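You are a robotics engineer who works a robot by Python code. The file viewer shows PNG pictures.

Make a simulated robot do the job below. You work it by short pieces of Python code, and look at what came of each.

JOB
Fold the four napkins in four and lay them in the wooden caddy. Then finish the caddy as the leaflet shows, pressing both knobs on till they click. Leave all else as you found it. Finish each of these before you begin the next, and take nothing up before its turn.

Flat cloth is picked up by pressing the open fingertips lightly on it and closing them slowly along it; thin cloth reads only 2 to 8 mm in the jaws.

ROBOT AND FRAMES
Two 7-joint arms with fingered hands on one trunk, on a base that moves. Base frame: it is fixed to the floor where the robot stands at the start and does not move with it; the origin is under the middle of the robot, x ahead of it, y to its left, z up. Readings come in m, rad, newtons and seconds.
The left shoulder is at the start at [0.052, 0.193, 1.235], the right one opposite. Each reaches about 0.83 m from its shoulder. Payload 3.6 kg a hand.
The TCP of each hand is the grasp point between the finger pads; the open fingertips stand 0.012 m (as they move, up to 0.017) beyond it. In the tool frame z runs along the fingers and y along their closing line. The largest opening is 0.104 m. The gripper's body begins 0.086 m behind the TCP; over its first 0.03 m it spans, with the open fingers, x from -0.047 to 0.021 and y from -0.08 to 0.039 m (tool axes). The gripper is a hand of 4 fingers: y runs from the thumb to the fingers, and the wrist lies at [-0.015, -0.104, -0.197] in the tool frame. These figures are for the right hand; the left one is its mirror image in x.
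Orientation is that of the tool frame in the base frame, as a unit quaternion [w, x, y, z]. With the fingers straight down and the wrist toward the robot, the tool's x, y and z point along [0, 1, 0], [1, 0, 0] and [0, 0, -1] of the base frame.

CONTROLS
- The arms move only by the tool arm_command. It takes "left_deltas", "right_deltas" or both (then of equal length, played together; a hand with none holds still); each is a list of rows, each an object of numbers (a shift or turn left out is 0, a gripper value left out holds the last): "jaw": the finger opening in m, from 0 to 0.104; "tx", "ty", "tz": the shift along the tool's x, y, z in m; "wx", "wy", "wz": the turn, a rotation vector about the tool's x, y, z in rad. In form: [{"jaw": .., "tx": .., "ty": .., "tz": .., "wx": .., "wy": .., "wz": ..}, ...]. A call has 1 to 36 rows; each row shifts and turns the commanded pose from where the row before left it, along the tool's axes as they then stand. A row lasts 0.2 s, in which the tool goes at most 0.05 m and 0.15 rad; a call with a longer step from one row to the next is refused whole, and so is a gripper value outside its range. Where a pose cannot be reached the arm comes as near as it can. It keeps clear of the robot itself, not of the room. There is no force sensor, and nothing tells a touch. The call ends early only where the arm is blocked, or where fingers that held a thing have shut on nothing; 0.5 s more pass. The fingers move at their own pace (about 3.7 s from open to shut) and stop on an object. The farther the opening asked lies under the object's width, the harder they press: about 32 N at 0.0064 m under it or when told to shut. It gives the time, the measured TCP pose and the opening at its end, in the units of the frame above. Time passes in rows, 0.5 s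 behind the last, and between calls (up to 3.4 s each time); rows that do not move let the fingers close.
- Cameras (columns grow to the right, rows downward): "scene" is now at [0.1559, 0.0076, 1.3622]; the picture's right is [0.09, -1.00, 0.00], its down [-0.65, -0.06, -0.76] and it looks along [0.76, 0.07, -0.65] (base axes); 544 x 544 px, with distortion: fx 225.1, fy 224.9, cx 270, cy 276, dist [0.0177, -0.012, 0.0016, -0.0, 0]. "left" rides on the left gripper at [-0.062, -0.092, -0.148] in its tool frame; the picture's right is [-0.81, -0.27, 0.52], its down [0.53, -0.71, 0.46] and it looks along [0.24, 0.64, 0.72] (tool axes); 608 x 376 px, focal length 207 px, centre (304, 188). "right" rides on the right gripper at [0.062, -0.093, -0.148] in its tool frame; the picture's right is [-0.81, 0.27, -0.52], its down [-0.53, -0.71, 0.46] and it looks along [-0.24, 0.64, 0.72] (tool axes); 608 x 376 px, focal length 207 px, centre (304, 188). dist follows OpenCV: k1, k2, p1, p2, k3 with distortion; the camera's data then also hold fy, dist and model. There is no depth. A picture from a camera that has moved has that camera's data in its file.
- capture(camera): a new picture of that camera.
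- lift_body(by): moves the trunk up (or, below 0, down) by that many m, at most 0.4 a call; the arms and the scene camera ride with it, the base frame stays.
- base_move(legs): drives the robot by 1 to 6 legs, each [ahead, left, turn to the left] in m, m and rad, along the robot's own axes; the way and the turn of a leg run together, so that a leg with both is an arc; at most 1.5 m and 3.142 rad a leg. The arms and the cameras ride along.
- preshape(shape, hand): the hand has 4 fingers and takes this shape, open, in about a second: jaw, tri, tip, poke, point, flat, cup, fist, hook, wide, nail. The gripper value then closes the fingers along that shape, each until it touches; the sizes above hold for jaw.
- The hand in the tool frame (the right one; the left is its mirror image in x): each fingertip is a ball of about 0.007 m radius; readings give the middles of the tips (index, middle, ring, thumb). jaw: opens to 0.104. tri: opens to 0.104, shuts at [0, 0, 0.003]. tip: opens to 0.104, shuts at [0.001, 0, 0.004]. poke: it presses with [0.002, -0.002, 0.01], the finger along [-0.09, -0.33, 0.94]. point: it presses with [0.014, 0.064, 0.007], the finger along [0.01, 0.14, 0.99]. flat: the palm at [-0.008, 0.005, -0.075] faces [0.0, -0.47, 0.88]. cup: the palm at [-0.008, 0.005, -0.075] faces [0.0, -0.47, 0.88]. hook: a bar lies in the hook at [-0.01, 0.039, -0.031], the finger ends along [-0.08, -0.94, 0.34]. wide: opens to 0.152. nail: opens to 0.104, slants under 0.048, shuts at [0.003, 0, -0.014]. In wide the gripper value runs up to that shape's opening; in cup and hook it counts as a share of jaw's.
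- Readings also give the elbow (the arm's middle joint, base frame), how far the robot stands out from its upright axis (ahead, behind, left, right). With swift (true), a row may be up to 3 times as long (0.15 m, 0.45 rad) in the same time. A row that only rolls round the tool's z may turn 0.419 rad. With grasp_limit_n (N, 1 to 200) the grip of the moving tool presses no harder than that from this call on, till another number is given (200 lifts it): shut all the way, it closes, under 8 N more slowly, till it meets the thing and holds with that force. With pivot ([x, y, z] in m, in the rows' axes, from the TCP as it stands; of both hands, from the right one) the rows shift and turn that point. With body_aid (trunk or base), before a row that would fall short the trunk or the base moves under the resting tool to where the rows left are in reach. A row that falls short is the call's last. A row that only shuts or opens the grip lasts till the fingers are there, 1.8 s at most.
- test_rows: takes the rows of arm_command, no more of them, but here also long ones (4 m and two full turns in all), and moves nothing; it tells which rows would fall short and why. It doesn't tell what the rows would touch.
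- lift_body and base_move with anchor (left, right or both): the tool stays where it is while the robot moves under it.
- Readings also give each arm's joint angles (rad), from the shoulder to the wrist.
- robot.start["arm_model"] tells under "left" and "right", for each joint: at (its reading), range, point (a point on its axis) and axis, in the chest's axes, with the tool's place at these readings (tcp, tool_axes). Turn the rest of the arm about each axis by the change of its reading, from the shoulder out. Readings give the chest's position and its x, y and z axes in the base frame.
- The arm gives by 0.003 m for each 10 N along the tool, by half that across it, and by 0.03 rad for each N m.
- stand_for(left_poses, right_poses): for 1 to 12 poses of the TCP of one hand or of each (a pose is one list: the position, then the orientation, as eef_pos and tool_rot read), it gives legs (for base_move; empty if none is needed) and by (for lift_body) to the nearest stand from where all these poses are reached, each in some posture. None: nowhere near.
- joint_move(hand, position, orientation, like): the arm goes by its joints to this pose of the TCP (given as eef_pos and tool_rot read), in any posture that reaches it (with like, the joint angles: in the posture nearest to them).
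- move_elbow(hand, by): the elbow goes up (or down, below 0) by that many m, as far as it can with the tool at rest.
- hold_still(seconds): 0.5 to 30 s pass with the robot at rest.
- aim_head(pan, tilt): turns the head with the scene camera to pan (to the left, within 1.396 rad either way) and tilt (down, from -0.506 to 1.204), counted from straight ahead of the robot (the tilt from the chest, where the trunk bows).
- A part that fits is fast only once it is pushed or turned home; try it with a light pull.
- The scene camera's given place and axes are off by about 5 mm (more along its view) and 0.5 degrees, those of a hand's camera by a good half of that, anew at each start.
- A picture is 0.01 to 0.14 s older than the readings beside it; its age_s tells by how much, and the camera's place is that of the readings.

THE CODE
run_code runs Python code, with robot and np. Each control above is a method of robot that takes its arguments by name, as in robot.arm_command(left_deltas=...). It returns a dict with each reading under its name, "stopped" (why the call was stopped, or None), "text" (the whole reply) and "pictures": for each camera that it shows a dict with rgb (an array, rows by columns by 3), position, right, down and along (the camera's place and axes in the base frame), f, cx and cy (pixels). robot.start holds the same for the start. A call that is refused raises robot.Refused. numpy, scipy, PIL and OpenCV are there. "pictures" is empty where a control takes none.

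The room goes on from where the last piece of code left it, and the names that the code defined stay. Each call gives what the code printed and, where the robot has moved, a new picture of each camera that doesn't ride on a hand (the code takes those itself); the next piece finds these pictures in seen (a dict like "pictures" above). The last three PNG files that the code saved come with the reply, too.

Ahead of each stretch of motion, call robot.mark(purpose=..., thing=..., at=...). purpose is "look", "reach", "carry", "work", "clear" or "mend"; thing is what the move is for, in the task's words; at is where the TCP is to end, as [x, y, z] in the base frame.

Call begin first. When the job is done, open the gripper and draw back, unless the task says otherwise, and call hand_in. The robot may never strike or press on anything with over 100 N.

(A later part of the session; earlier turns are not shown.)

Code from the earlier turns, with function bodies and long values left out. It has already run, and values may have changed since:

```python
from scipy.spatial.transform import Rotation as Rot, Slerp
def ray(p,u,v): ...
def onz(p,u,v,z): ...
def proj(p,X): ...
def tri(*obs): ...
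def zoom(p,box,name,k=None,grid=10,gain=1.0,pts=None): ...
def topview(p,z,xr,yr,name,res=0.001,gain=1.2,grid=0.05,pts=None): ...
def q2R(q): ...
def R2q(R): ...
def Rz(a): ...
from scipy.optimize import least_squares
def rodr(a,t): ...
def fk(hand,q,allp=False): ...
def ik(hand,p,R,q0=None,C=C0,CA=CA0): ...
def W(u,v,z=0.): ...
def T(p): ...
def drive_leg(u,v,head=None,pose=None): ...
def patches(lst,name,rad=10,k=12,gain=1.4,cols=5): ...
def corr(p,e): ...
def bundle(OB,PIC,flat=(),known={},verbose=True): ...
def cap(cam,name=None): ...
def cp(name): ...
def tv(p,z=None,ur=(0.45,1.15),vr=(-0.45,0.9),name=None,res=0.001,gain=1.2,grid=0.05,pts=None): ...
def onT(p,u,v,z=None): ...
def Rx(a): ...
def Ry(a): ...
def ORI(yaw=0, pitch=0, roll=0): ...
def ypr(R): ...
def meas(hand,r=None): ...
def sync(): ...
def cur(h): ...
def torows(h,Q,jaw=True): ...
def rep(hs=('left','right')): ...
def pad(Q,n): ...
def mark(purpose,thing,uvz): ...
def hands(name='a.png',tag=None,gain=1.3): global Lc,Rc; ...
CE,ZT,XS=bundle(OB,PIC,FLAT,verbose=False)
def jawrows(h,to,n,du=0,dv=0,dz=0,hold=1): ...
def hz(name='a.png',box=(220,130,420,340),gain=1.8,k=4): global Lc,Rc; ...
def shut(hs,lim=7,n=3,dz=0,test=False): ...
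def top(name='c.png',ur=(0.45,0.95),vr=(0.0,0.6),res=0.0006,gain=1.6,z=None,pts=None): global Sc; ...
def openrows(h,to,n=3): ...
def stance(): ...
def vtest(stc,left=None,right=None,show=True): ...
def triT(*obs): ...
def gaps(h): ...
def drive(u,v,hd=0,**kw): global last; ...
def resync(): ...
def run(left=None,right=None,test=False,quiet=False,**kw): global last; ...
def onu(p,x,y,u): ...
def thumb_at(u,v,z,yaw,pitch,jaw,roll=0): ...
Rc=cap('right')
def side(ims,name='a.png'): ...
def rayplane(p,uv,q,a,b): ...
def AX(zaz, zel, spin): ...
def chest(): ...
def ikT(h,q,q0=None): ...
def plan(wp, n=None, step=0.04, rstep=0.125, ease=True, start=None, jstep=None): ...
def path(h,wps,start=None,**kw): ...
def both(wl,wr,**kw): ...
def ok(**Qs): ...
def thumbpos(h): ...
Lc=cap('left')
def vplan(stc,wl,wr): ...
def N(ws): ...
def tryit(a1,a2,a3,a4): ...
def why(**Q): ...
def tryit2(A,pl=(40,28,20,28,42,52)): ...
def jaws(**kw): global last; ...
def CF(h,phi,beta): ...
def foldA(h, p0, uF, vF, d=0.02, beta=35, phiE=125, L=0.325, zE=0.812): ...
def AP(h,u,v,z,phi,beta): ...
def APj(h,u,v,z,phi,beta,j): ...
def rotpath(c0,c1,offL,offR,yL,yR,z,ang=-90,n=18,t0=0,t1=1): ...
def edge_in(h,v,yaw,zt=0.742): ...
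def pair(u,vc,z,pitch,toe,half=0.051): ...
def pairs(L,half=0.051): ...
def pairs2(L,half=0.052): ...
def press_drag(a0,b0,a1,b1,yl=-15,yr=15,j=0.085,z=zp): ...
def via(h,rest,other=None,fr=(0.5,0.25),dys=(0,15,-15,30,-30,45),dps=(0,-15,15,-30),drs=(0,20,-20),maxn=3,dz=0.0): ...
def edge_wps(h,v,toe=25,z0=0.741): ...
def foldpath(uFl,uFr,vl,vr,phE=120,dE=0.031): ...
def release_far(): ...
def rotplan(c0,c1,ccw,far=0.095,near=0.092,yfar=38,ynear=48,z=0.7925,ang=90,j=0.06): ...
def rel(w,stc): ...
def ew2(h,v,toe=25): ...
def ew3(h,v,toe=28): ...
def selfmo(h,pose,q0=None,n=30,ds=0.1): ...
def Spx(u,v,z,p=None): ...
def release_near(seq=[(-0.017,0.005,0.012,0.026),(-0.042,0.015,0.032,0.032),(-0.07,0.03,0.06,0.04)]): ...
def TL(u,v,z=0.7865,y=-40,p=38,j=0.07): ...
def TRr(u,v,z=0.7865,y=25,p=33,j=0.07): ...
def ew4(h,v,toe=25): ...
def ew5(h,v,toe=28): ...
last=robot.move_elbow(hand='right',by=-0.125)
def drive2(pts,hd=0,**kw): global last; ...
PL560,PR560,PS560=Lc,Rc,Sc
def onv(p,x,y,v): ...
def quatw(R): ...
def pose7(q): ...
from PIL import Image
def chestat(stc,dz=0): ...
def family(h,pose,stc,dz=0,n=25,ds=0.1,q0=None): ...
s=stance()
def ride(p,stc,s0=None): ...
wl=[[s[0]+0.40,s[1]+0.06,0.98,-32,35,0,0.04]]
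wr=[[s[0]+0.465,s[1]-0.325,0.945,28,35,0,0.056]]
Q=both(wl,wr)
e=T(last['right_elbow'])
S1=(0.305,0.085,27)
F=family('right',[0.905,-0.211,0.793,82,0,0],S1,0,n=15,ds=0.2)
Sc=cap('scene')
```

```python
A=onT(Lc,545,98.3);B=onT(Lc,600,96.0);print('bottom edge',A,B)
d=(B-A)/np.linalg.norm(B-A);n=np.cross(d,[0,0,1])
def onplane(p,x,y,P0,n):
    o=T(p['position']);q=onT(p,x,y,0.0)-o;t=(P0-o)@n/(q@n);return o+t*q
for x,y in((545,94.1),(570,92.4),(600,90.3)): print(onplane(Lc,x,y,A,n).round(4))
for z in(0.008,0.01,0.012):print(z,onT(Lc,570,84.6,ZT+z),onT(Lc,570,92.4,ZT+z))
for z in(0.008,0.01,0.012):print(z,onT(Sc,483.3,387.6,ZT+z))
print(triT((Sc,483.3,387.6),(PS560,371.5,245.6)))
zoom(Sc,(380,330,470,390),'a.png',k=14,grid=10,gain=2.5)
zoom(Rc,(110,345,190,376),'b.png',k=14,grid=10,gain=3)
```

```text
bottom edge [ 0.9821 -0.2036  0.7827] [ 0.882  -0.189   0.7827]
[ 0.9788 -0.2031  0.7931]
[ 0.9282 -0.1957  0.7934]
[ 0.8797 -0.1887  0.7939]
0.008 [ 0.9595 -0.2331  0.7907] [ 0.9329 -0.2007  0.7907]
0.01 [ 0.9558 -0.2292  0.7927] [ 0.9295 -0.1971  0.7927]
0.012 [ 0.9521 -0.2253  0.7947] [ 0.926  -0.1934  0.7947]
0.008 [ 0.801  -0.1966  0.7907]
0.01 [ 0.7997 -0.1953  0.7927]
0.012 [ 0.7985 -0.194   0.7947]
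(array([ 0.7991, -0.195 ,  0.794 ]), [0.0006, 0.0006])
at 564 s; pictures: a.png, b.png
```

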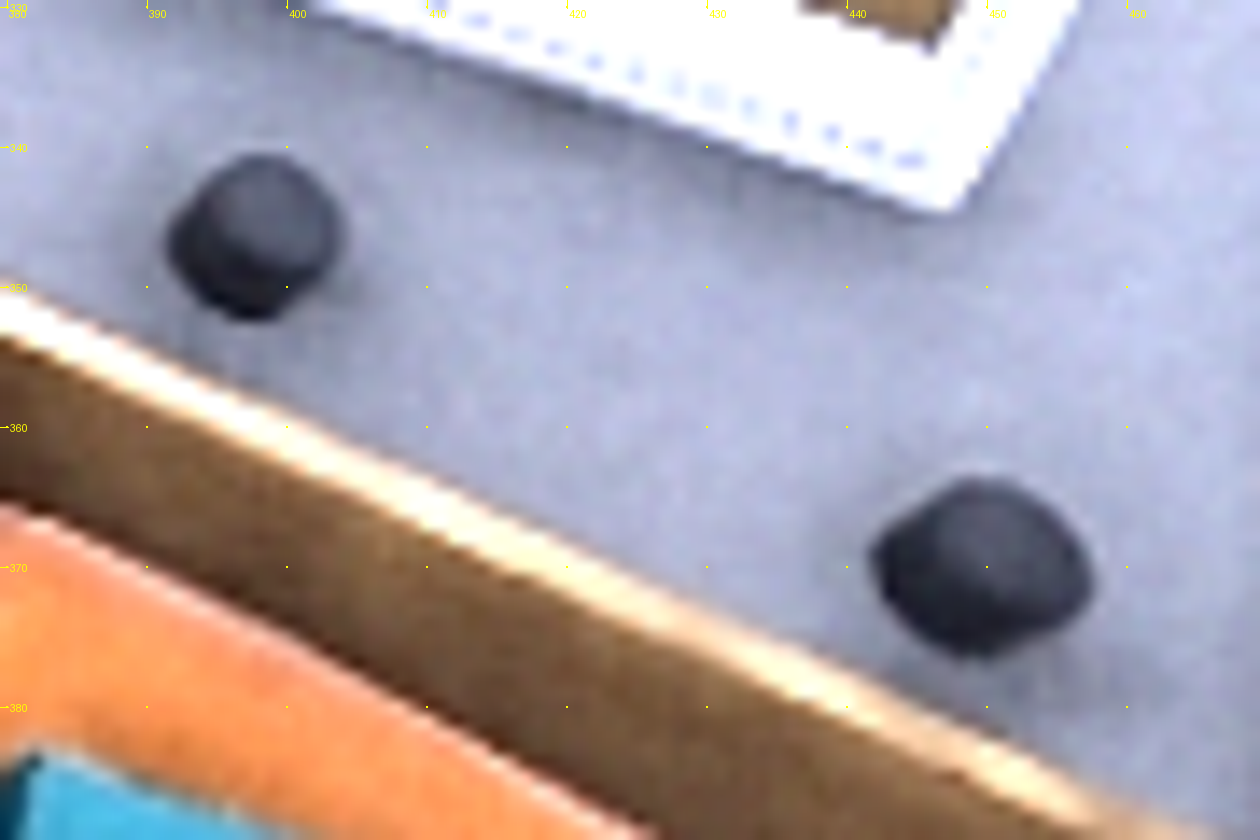

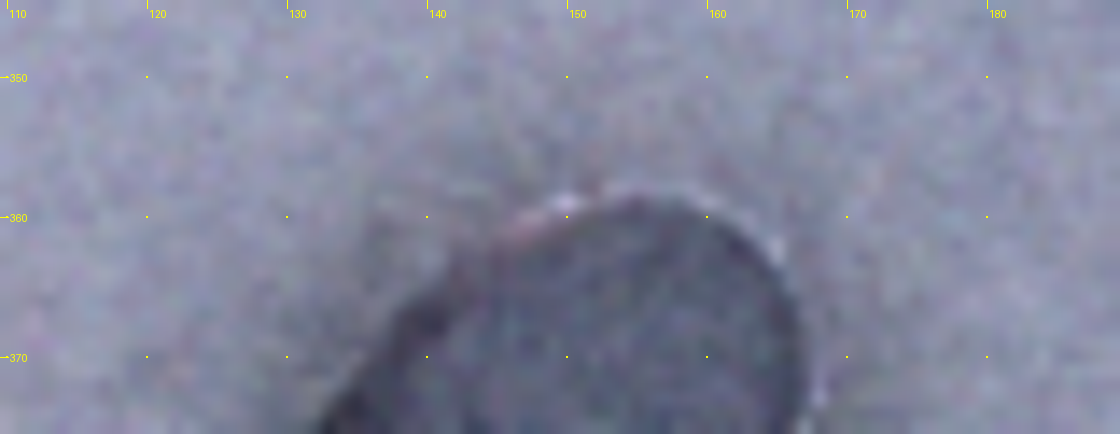

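```python
s=stance()
wr=[[0.868,-0.11,0.925,69,18,0,0.056],[0.89,-0.195,0.875,80,2,0,0.056],[0.903,-0.2103,0.835,81.7,0,0,0.056]]
Q=path('right',wr)
print(len(Q),ok(right=Q))
q0=last['right_joint angles']
for q in Q[::2]:
    F=family('right',q,s,0,n=15,ds=0.2)
    print(q.round(3),'elbow v',round(min(f[1][1] for f in F),3),[round(f[1][2],2) for f in F if f[1][1]==min(g[1][1] for g in F)], round(F[0][0][3],2))
print(ok(right=path('right',wr+[[0.903,-0.2103,0.7935,81.7,0,0,0.056]])))
```

```text
9 True
[ 8.7600e-01 -7.0000e-03  9.4500e-01  5.6462e+01  3.3127e+01  1.3000e-02
  5.6000e-02] elbow v -0.344 [np.float64(1.16)] 1.9
[ 8.6900e-01 -7.6000e-02  9.3400e-01  6.4799e+01  2.3369e+01  1.2400e-01
  5.6000e-02] elbow v -0.352 [np.float64(1.17)] 1.73
[ 8.7100e-01 -1.3900e-01  9.1500e-01  7.2723e+01  1.2748e+01 -1.8100e-01
  5.6000e-02] elbow v -0.346 [np.float64(1.18)] 1.52
[ 8.8900e-01 -1.9300e-01  8.7800e-01  7.9741e+01  2.3300e+00 -2.0000e-03
  5.6000e-02] elbow v -0.324 [np.float64(1.17)] 1.22
[ 9.03e-01 -2.10e-01  8.35e-01  8.17e+01 -0.00e+00  0.00e+00  5.60e-02] elbow v -0.298 [np.float64(1.14)] 0.96
True
at 564 s; pictures: scene
```

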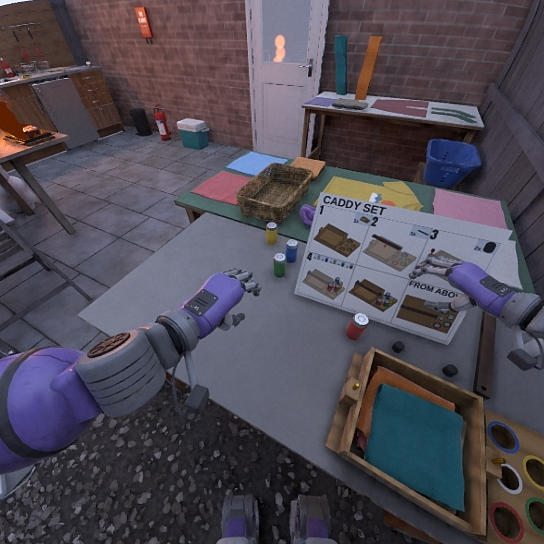

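```python
mark('reach','bar',[0.903,-0.2103,0.7935])
run(right=Q[:5])
e=T(last['right_elbow']);print('elbow',e.round(3),last['right_joint angles'])
if e[1]>-0.315:
    run(right=Q[5:])
    e=T(last['right_elbow']);print('elbow',e.round(3),last['right_joint angles'])
Sc=cap('scene');hands(gain=1.7)
```

```text
t 565.9
right at [ 0.8711 -0.1388  0.9148] [73.  13.  -0.3] w 0.0547 | err mm [ 0.1 -0.   0.1] tips [[0.0349, 0.0037], [0.0353, 0.004], [0.0349, -0.0002], [-0.0358, 0.0027]]
elbow [ 0.554 -0.316  1.079] [0.07, 1.019, 0.457, 1.534, 1.834, -1.236, -1.183]
at 566 s; pictures: scene, a.png
```

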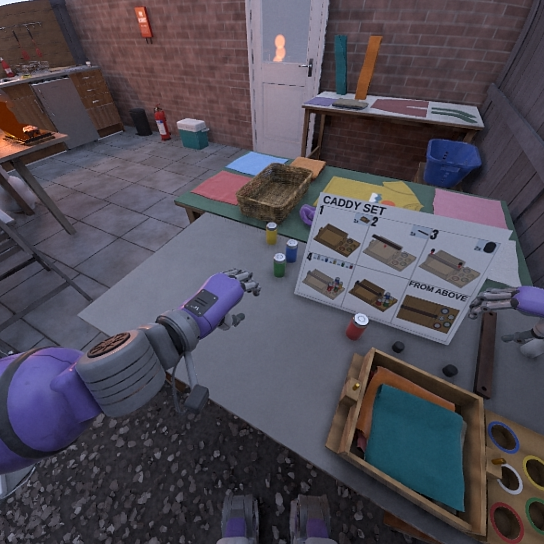

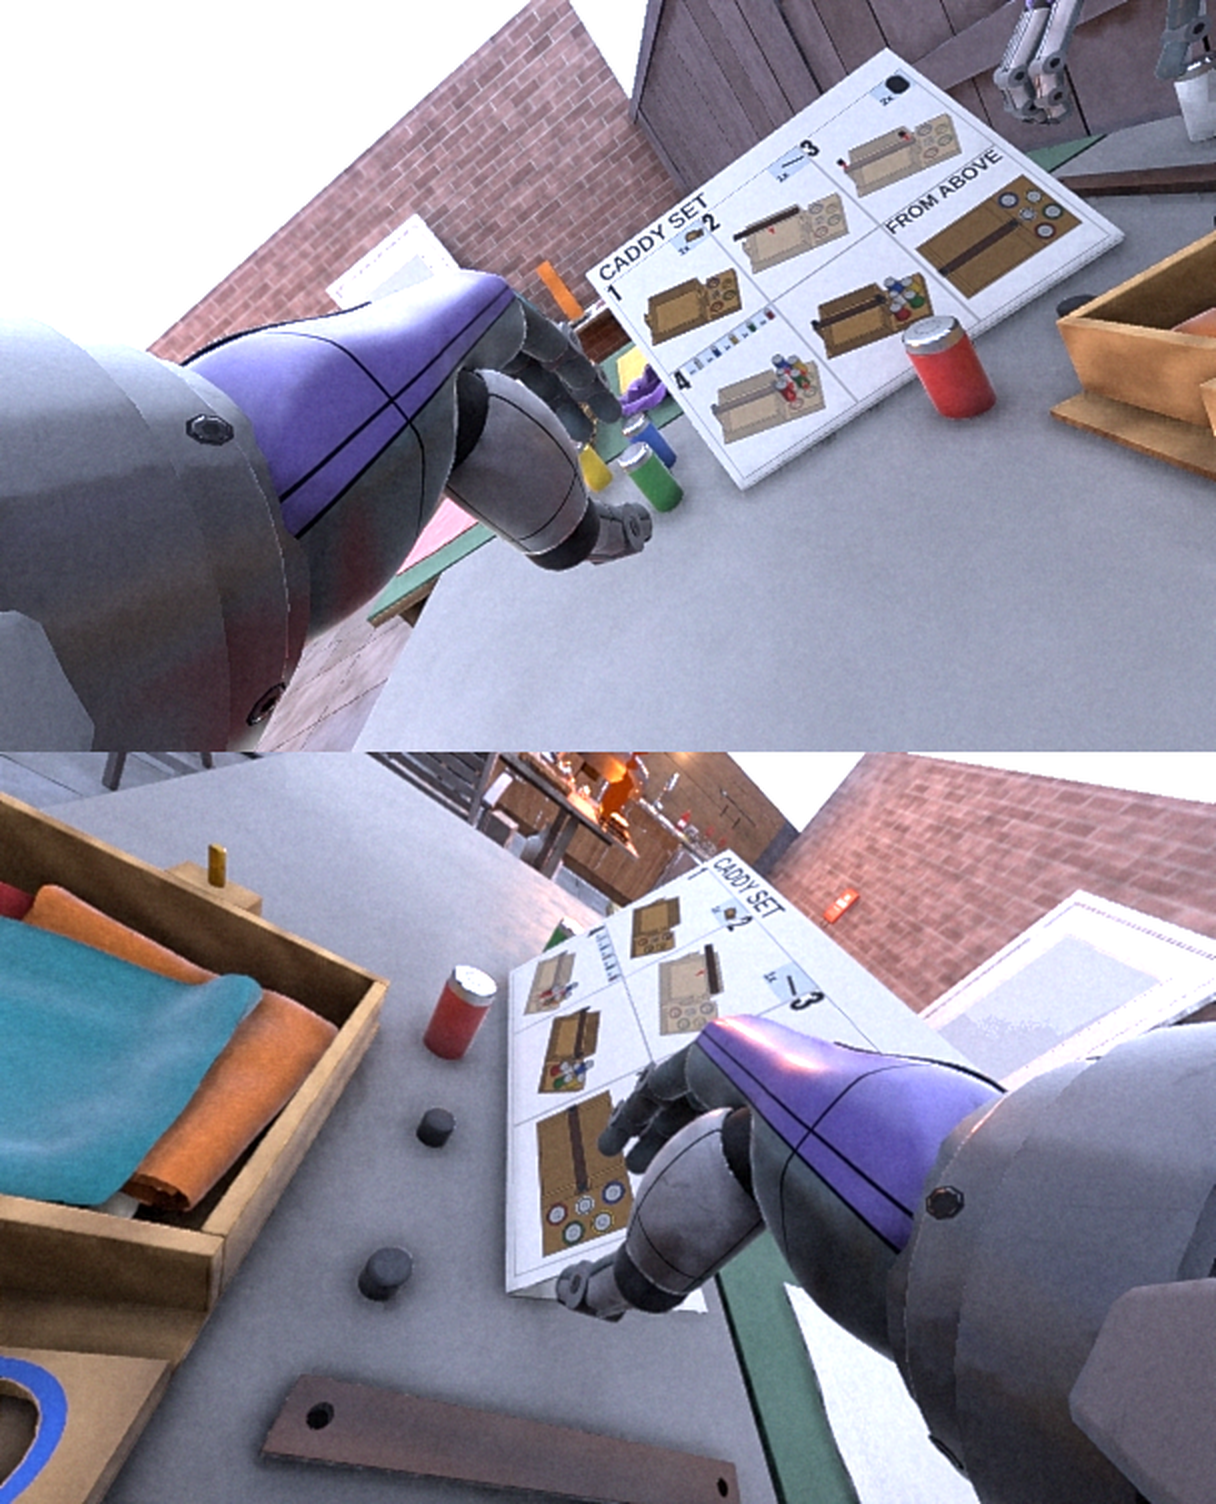

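```python
PR566,PS566=Rc,Sc
zoom(Rc,(120,230,240,376),'a.png',k=9,grid=10,gain=2.2)
zoom(Rc,(320,335,400,376),'b.png',k=14,grid=10,gain=2.5)
tv(Rc,z=ZT+0.010,ur=(0.76,1.08),vr=(-0.26,0.04),res=0.0003,name='c.png',gain=2.2,grid=0.02)
```

```text
at 566 s; pictures: a.png, b.png, c.png
```

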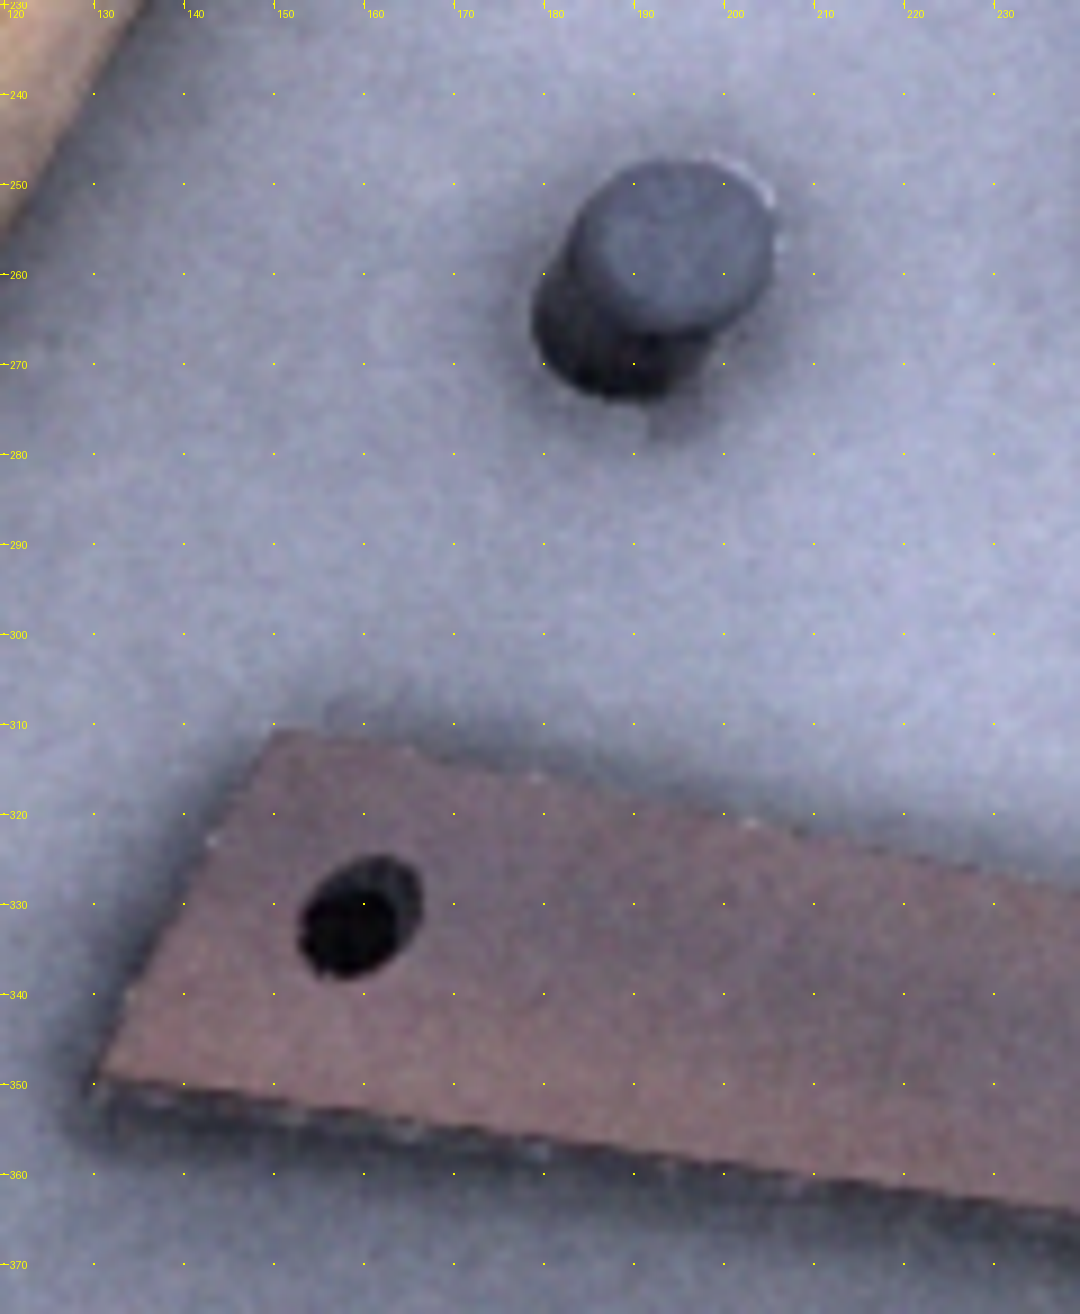

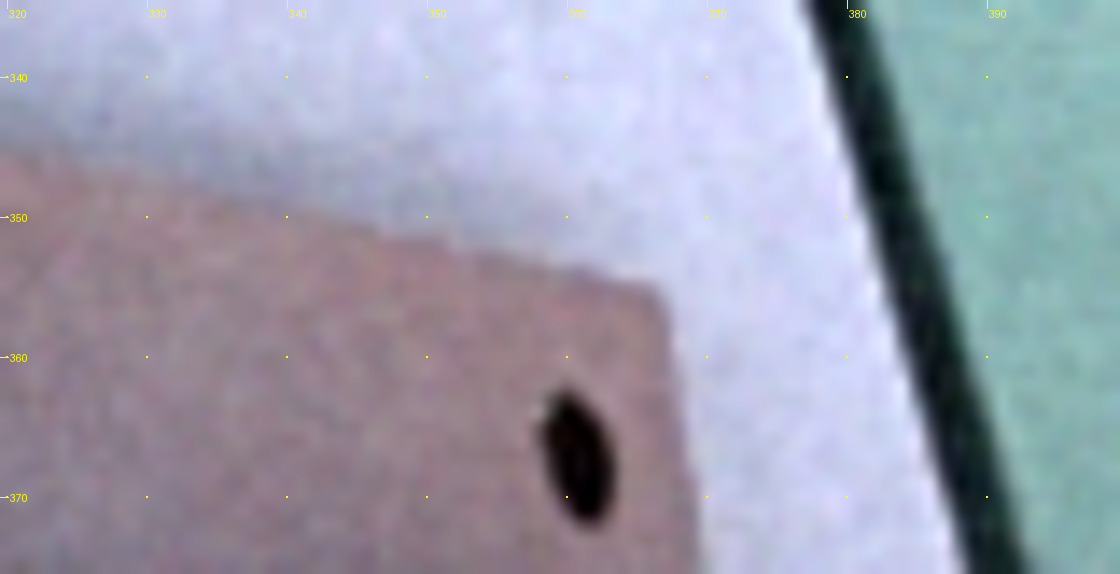

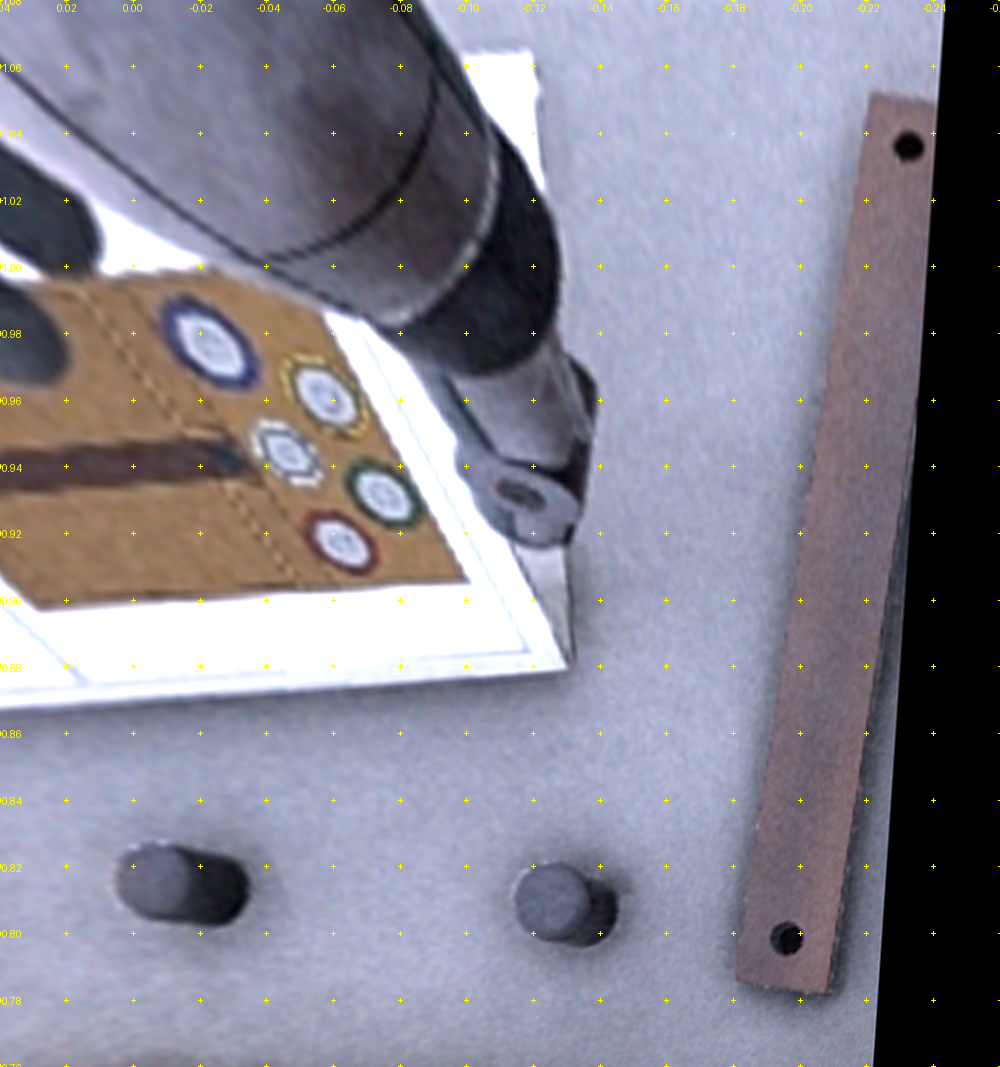

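```python
print(onT(Rc,159.6,331.5,ZT+0.01),onT(Rc,360.7,367.1,ZT+0.01))
BH0=[onT(Rc,159.6,331.5,ZT+0.01),onT(Rc,360.7,367.1,ZT+0.01)]
wr=[[0.892,-0.198,0.868,80,2,0,0.05],[0.904,-0.2123,0.828,81.3,0,0,0.048]]
Q=np.vstack([path('right',wr),[[0.904,-0.2123,z,81.3,0,0,0.048] for z in(0.812,0.801,0.7955,0.7938)]])
run(right=Q)
e=T(last['right_elbow']);print('elbow',e.round(3),last['right_joint angles'],last['chest position'])
Rc=cap('right');Lc=cap('left')
zoom(Rc,(130,110,400,300),'a.png',k=5,grid=10,gain=2.2)
zoom(Lc,(510,20,608,110),'b.png',k=11,grid=10,gain=2.0)
```

```text
[ 0.7984 -0.196   0.7927] [ 1.0358 -0.2324  0.7927]
t 567.7
right at [ 0.9041 -0.2121  0.7945] [81.5 -0.1  0. ] w 0.0479 | err mm [0.1 0.2 0.7] tips [[0.0304, 0.0036], [0.0318, 0.0041], [0.0316, 0.0009], [-0.0324, 0.003]]
elbow [ 0.63  -0.262  1.07 ] [0.621, 0.979, -0.052, 0.836, 1.651, -1.374, -1.672] [0.3208, 0.1646, 1.2402]
at 568 s; pictures: scene, a.png, b.png
```

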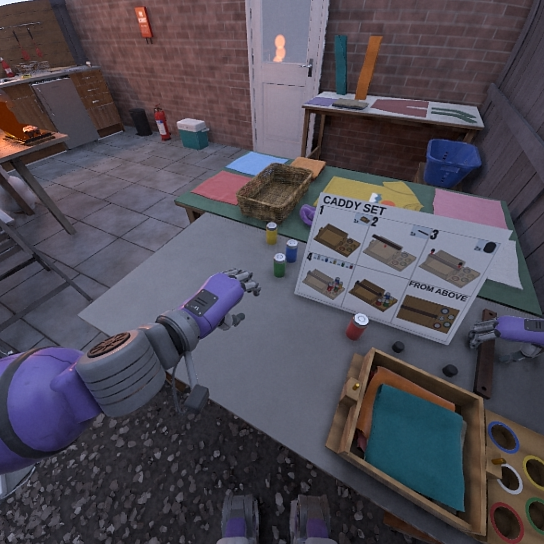

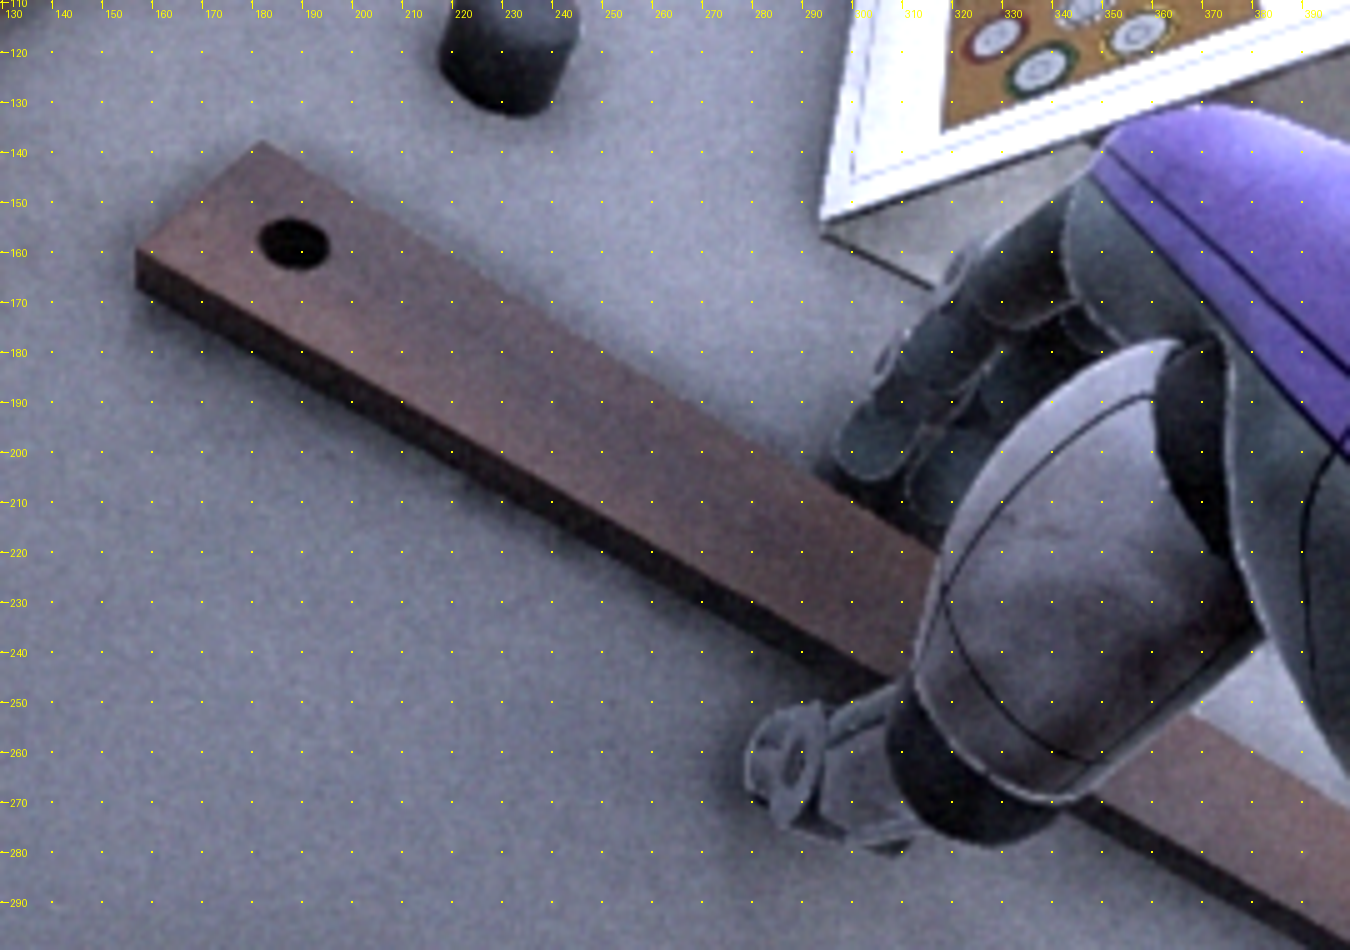

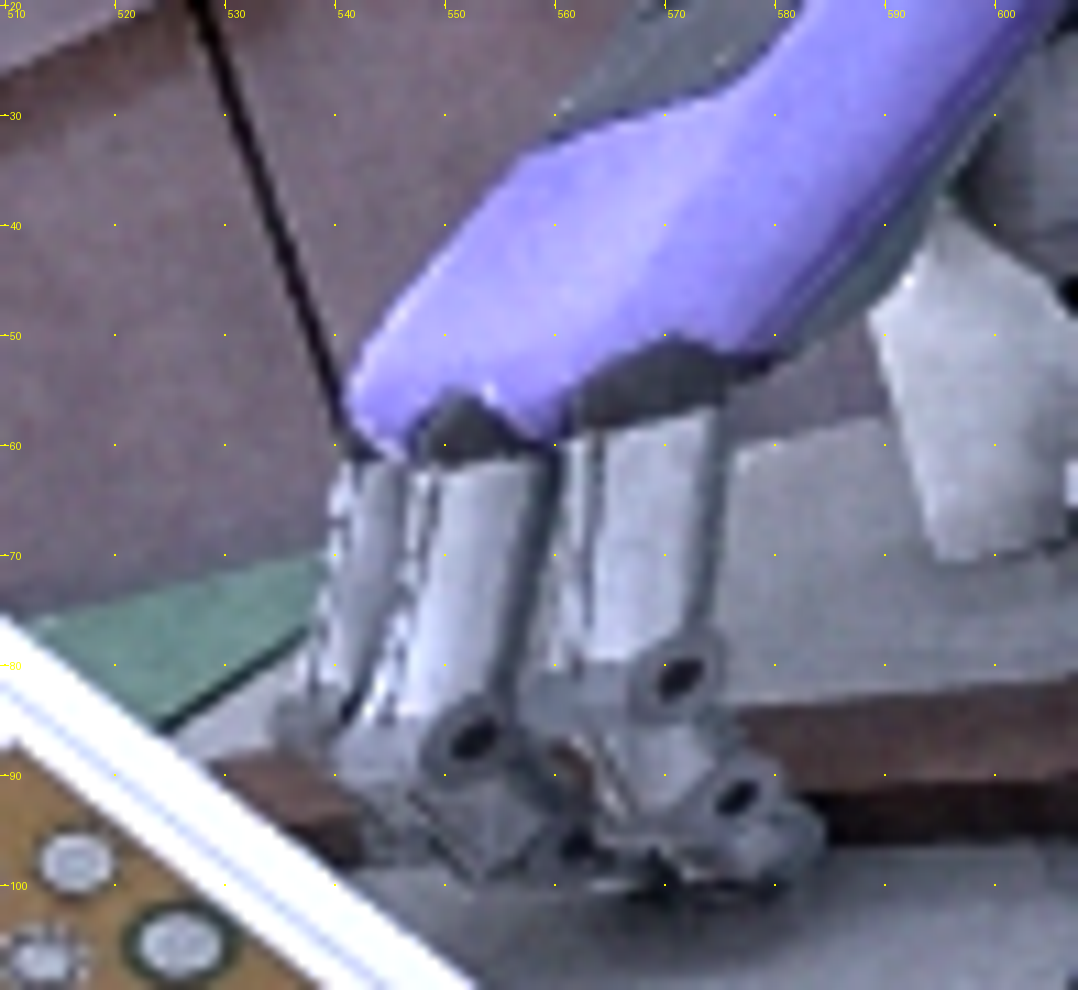

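```python
PR568=Rc
shut(['right'],lim=16,n=2)
print(last['right_fingertips'])
Rc=cap('right');PR569=Rc
zoom(Rc,(140,120,460,340),'a.png',k=4,grid=10,gain=2.2)
```

```text
t 569.8
right at [ 0.9043 -0.2119  0.7945] [81.6 -0.1 -0.1] w 0.0194 | err mm [0.3 0.4 0.7] tips [[0.0157, 0.0038], [0.0165, 0.0041], [0.0156, 0.0002], [-0.0207, 0.0035]]
[[0.0066, 0.0157, 0.0038], [-0.0105, 0.0165, 0.0041], [-0.0282, 0.0156, 0.0002], [0.0, -0.0207, 0.0035]]
at 570 s; pictures: scene, a.png
```

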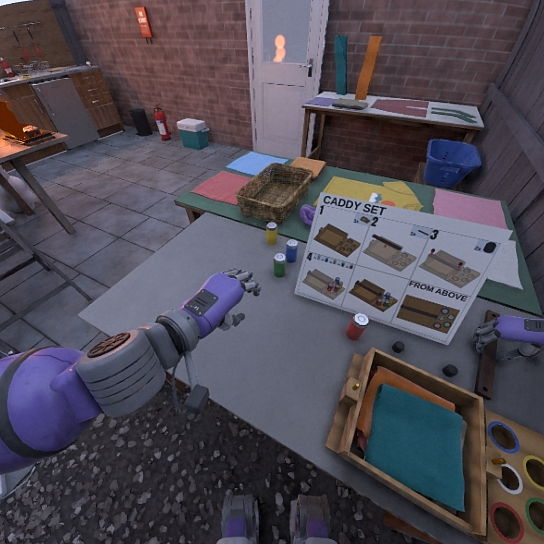

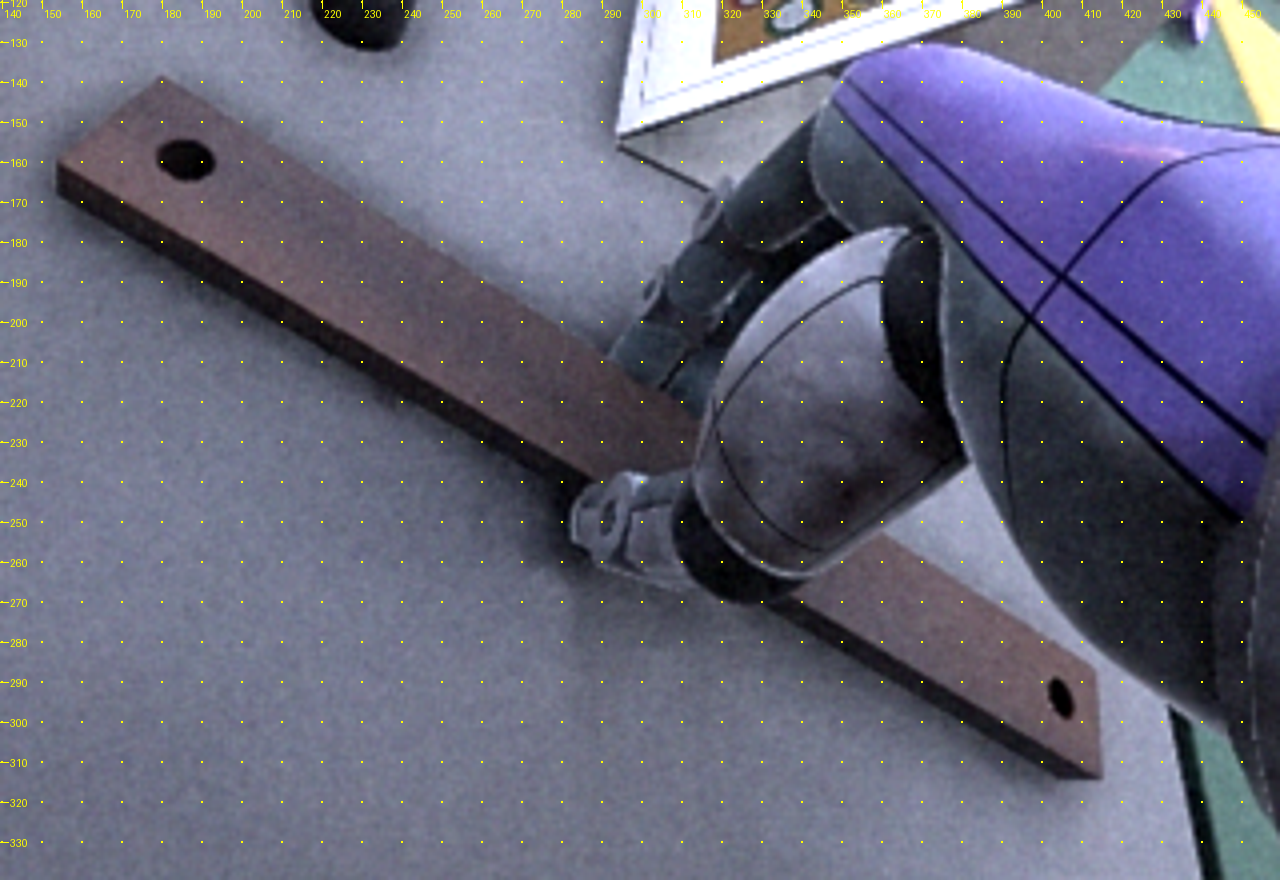

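```python
mark('carry','bar',[0.641,-0.031,0.86])
c=cur('right')
Q=np.array([[c[0],c[1],z,*c[3:6],0] for z in(0.799,0.808,0.822,0.845,0.875,0.90,0.91)])
Q[3:,0]-=np.array([0.002,0.006,0.012,0.016]);Q[3:,1]+=np.array([0.001,0.003,0.006,0.008])
run(right=Q)
print(T(last['right_elbow']).round(3),last['right_joint angles'])
Rc=cap('right');PR571=Rc
zoom(Rc,(140,120,460,340),'a.png',k=4,grid=10,gain=2.2)
for S2 in((0.127,0.15,27),(0.14,0.16,15),(0.17,0.16,5)):
    print(S2)
    for pose in([0.641,-0.031,0.90,-1.4,0,0],[0.641,-0.031,0.858,-1.4,0,0],[0.808,-0.129,0.80,0,0,0],[0.813,-0.016,0.80,10,0,0],[0.638,-0.1645,0.875,0,0,0],[0.644,0.076,0.875,10,0,0]):
        F=family('right',pose,S2,0,n=15,ds=0.2,q0=[0.5,0.8,0.2,1.8,1.3,-0.9,-0.7])
        if F is None: print('  ',pose,'none');continue
        b=max(F,key=lambda f:f[2]);print('  ',pose,b[0].round(2),b[1].round(2),round(b[2],2),'min v',round(min(f[1][1] for f in F),2),'min z',round(min(f[1][2] for f in F),2))
```

```text
t 571.7
right at [ 0.8881 -0.2037  0.9105] [81.3 -0.2 -0.1] w 0.0191 | err mm [0.1 0.6 0.5] tips [[0.0166, 0.0044], [0.0174, 0.0037], [0.013, -0.0004], [-0.0207, 0.0035]]
[ 0.598 -0.318  1.123] [0.271, 1.201, 0.215, 1.285, 1.817, -1.393, -1.358]
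(0.127, 0.15, 27)
   [0.641, -0.031, 0.9, -1.4, 0, 0] [-0.14  1.16  0.23  2.26  0.51 -1.24  1.14] [ 0.36 -0.27  1.12] 0.26 min v -0.28 min z 0.92
   [0.641, -0.031, 0.858, -1.4, 0, 0] [ 0.52  1.53 -0.79  2.18  0.38 -0.99  1.63] [ 0.42 -0.27  1.2 ] 0.34 min v -0.27 min z 0.92
   [0.808, -0.129, 0.8, 0, 0, 0] [ 0.56  1.02 -0.26  1.24  0.79 -0.76  0.46] [ 0.43 -0.21  1.07] 1.21 min v -0.22 min z 0.97
   [0.813, -0.016, 0.8, 10, 0, 0] [ 1.04  1.09 -1.02  1.31  0.81 -0.66  0.75] [ 0.48 -0.18  1.11] 1.21 min v -0.18 min z 0.97
   [0.638, -0.1645, 0.875, 0, 0, 0] [-0.38  0.81  0.7   2.04  0.73 -1.04  0.47] [ 0.26 -0.27  1.07] 0.47 min v -0.31 min z 0.93
   [0.644, 0.076, 0.875, 10, 0, 0] [ 0.83  1.24 -0.9   2.19  0.45 -1.2   1.34] [ 0.45 -0.23  1.13] 0.33 min v -0.23 min z 0.92
(0.14, 0.16, 15)
   [0.641, -0.031, 0.9, -1.4, 0, 0] [ 0.92  1.31 -0.92  2.19  0.55 -1.18  1.29] [ 0.38 -0.28  1.15] 0.32 min v -0.28 min z 0.93
   [0.641, -0.031, 0.858, -1.4, 0, 0] [ 0.81  1.24 -0.91  2.11  0.44 -1.12  1.31] [ 0.38 -0.28  1.13] 0.4 min v -0.28 min z 0.92
   [0.808, -0.129, 0.8, 0, 0, 0] [ 0.86  0.77 -0.39  1.14  0.68 -0.86  0.29] [ 0.42 -0.18  1.04] 1.11 min v -0.22 min z 0.99
   [0.813, -0.016, 0.8, 10, 0, 0] [ 1.13  0.79 -0.93  1.19  0.76 -0.77  0.51] [ 0.46 -0.17  1.07] 1.15 min v -0.18 min z 0.98
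   [0.638, -0.1645, 0.875, 0, 0, 0] [-0.19  1.16  0.3   2.    0.72 -0.92  0.71] [ 0.28 -0.3   1.12] 0.51 min v -0.32 min z 0.93
   [0.644, 0.076, 0.875, 10, 0, 0] [ 1.03  0.99 -1.03  2.1   0.45 -1.27  1.16] [ 0.43 -0.22  1.09] 0.41 min v -0.22 min z 0.93
(0.17, 0.16, 5)
   [0.641, -0.031, 0.9, -1.4, 0, 0] [ 0.97  1.06 -0.92  2.19  0.51 -1.31  1.14] [ 0.37 -0.28  1.1 ] 0.33 min v -0.29 min z 0.93
   [0.641, -0.031, 0.858, -1.4, 0, 0] [ 0.96  1.05 -1.02  2.11  0.41 -1.21  1.19] [ 0.37 -0.28  1.09] 0.41 min v -0.28 min z 0.92
   [0.808, -0.129, 0.8, 0, 0, 0] [ 1.08  0.73 -0.8   1.15  0.72 -0.81  0.43] [ 0.43 -0.21  1.06] 1.12 min v -0.23 min z 0.98
   [0.813, -0.016, 0.8, 10, 0, 0] [ 1.44  0.68 -1.49  1.18  0.84 -0.66  0.73] [ 0.48 -0.18  1.11] 1.08 min v -0.18 min z 0.98
   [0.638, -0.1645, 0.875, 0, 0, 0] [ 0.69  1.4  -0.76  2.02  0.67 -0.81  0.98] [ 0.31 -0.33  1.17] 0.49 min v -0.33 min z 0.93
   [0.644, 0.076, 0.875, 10, 0, 0] [ 1.13  0.81 -1.16  2.08  0.43 -1.32  1.11] [ 0.42 -0.22  1.07] 0.43 min v -0.23 min z 0.93
at 572 s; pictures: scene, a.png
```

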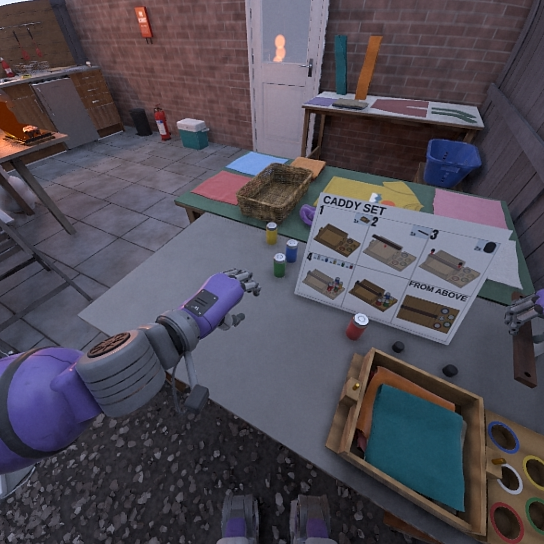

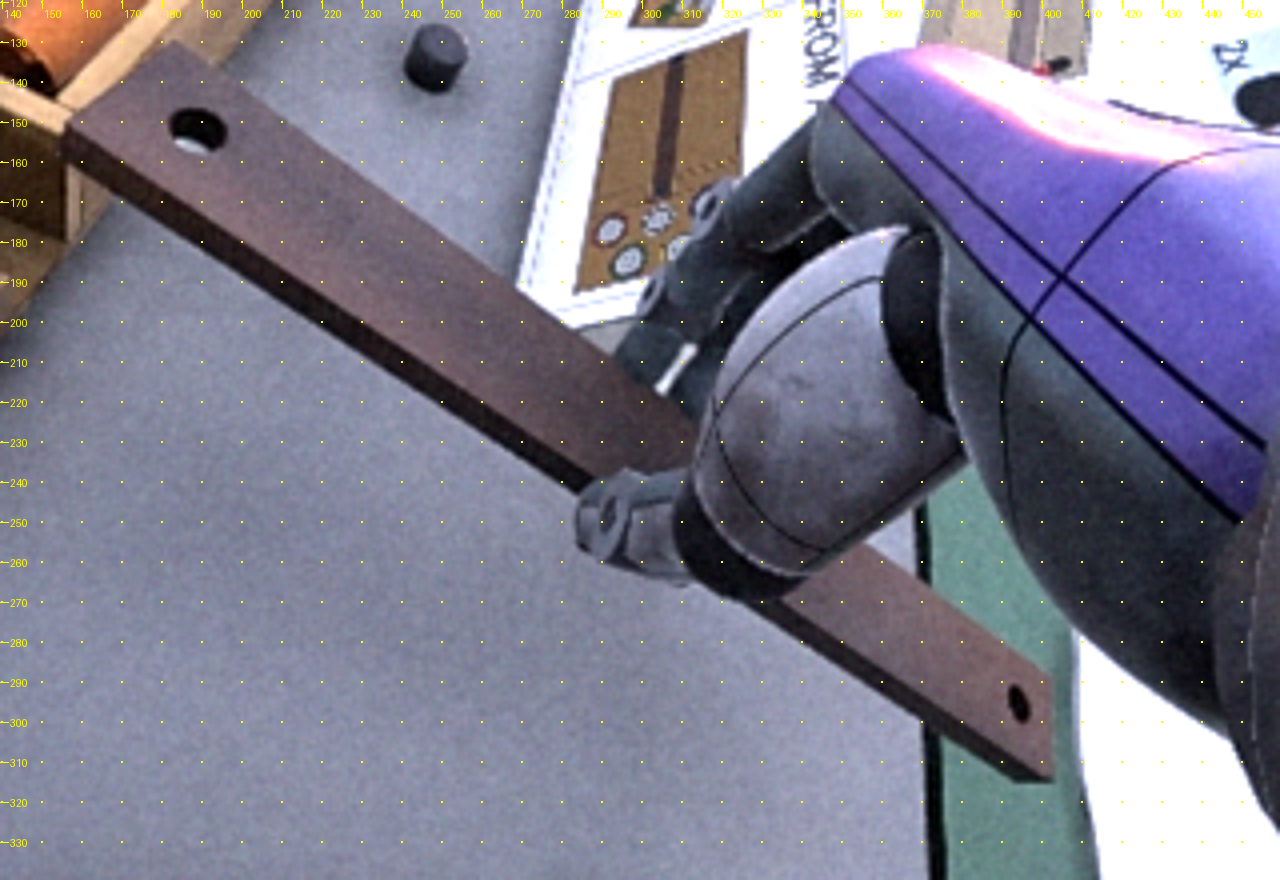

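```python
def strip(p,boxes,name,k=12,gain=2.4,pts=None):
    ims=[zoom(p,b,None,k=k,grid=10,gain=gain,pts=pts) for b in boxes]
    w=sum(i.width for i in ims);h=max(i.height for i in ims);o=Image.new('RGB',(w,h));x=0
    for i in ims:o.paste(i,(x,0));x+=i.width
    if name:o.save(name)
    return o
strip(PR569,[(148,125,208,185),(378,275,423,325)],'a.png')
strip(PR571,[(148,125,208,185),(370,275,415,325)],'b.png')
```

```text
at 572 s; pictures: a.png, b.png
```

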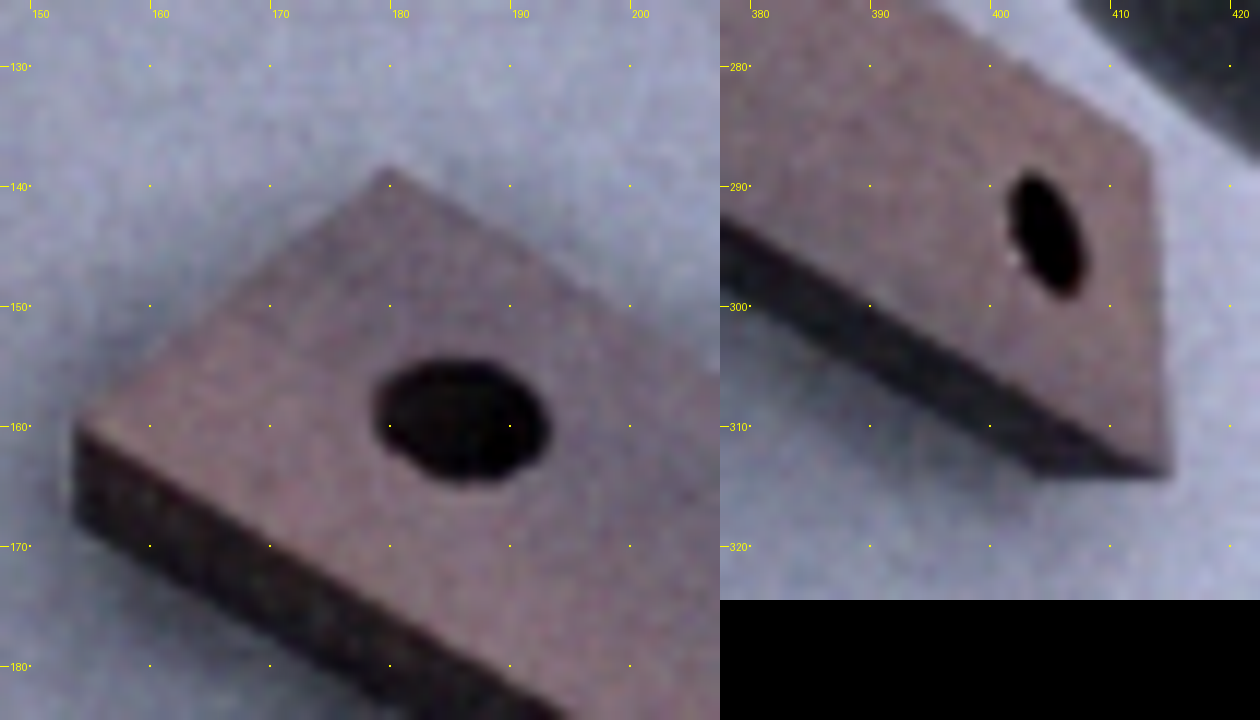

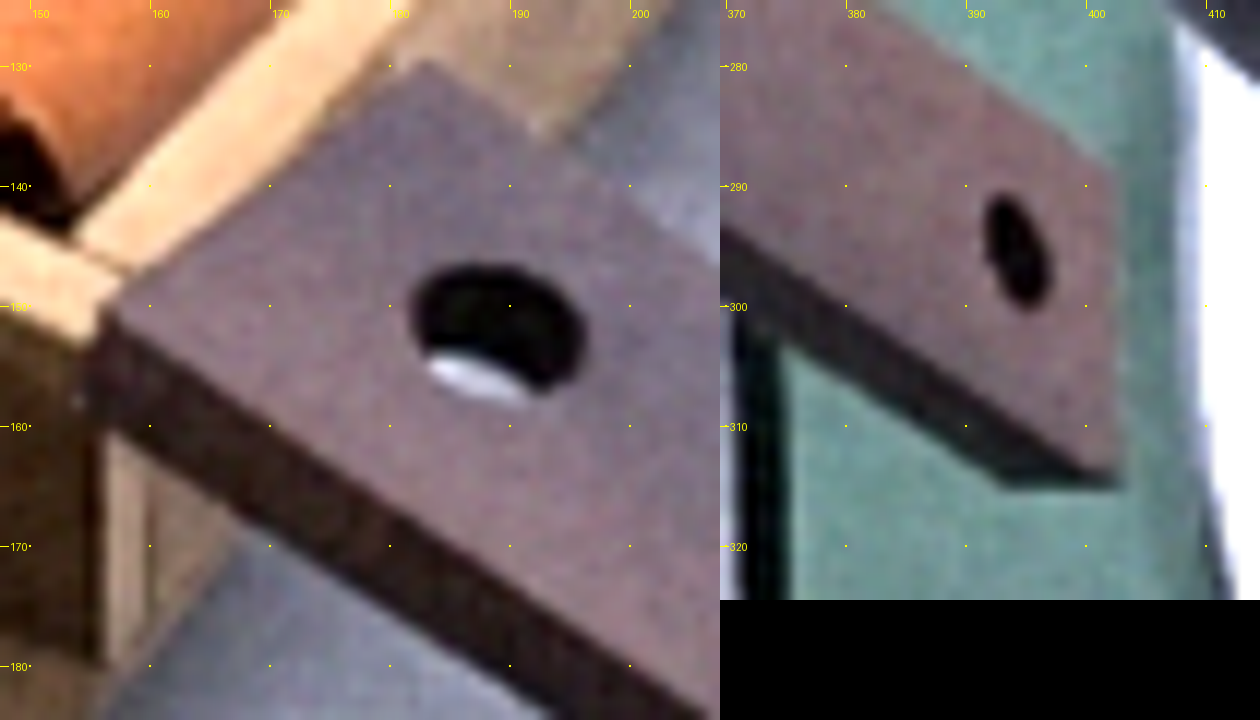

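```python
o569=np.array([[186.0,159.7],[404.7,294.0],[153.7,159.0],[179.9,138.0],[415.3,314.2],[413.2,287.0],[153.6,168.0],[404.0,314.4]])
o571=np.array([[189.0,152.2],[394.3,295.4],[155.9,149.9],[182.8,129.2],[403.0,315.2],[402.3,289.0],[154.7,158.3],[392.8,315.3]])
for x,y in o569[:6]: print(onT(PR569,x,y,ZT+0.01))
def barpts(L=0.2405,e=0.0145,w=0.0275,t=0.01):
    # bar frame: x toward near/left hole, y toward fingers, z down; origin on the top face
    return np.array([[L/2,0,0],[-L/2,0,0],[L/2+e,-w/2,0],[L/2+e,w/2,0],[-L/2-e,-w/2,0],[-L/2-e,w/2,0],[L/2+e,-w/2,t],[-L/2-e,-w/2,t]])
def fitbar(p,obs,pose,dims=None,free=False):
    P,R=pose
    def f(x):
        B=barpts(0.2405,*x[6:9]) if free else barpts(*dims)
        X=P+(R@(x[:3]+Rot.from_rotvec(x[3:6]).apply(B)).T).T
        return (np.array(proj(p,X))-obs).ravel()
    r=least_squares(f,np.r_[np.zeros(6),[0.0145,0.0275,0.01] if free else []])
    return r.x,np.abs(r.fun).max().round(2)
def toolpose(p,h='right'):
    return meas(h)
pose571=meas('right')
# tool pose of picture 569 from the camera's rigid mounting
def camR(p): return np.array([p['right'],p['down'],p['along']]).T
Mc=pose571[1].T@camR(PR571);tc=pose571[1].T@(np.array(PR571['position'])-pose571[0])
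def posefrom(p): R=camR(p)@Mc.T;return np.array(p['position'])-R@tc,R
for p,o in((PR569,o569),(PR571,o571)):
    x,e=fitbar(p,o,posefrom(p),free=True);print((x[:3]*1000).round(1),np.degrees(x[3:6]).round(2),(x[6:]*1000).round(1),e)
```

```text
[ 0.7983 -0.1971  0.7927]
[ 1.0363 -0.2379  0.7927]
[ 0.7812 -0.2076  0.7927]
[ 0.7859 -0.1808  0.7927]
[ 1.0487 -0.2537  0.7927]
[ 1.0521 -0.2273  0.7927]
[-13.6  -4.    0.8] [0.55 0.56 1.04] [14.7 26.9 12.4] 0.34
[-12.9  -3.2   3.5] [0.1 5.  1.9] [14.9 27.1 11.7] 0.28
at 572 s; pictures: none, as the robot has not moved
```

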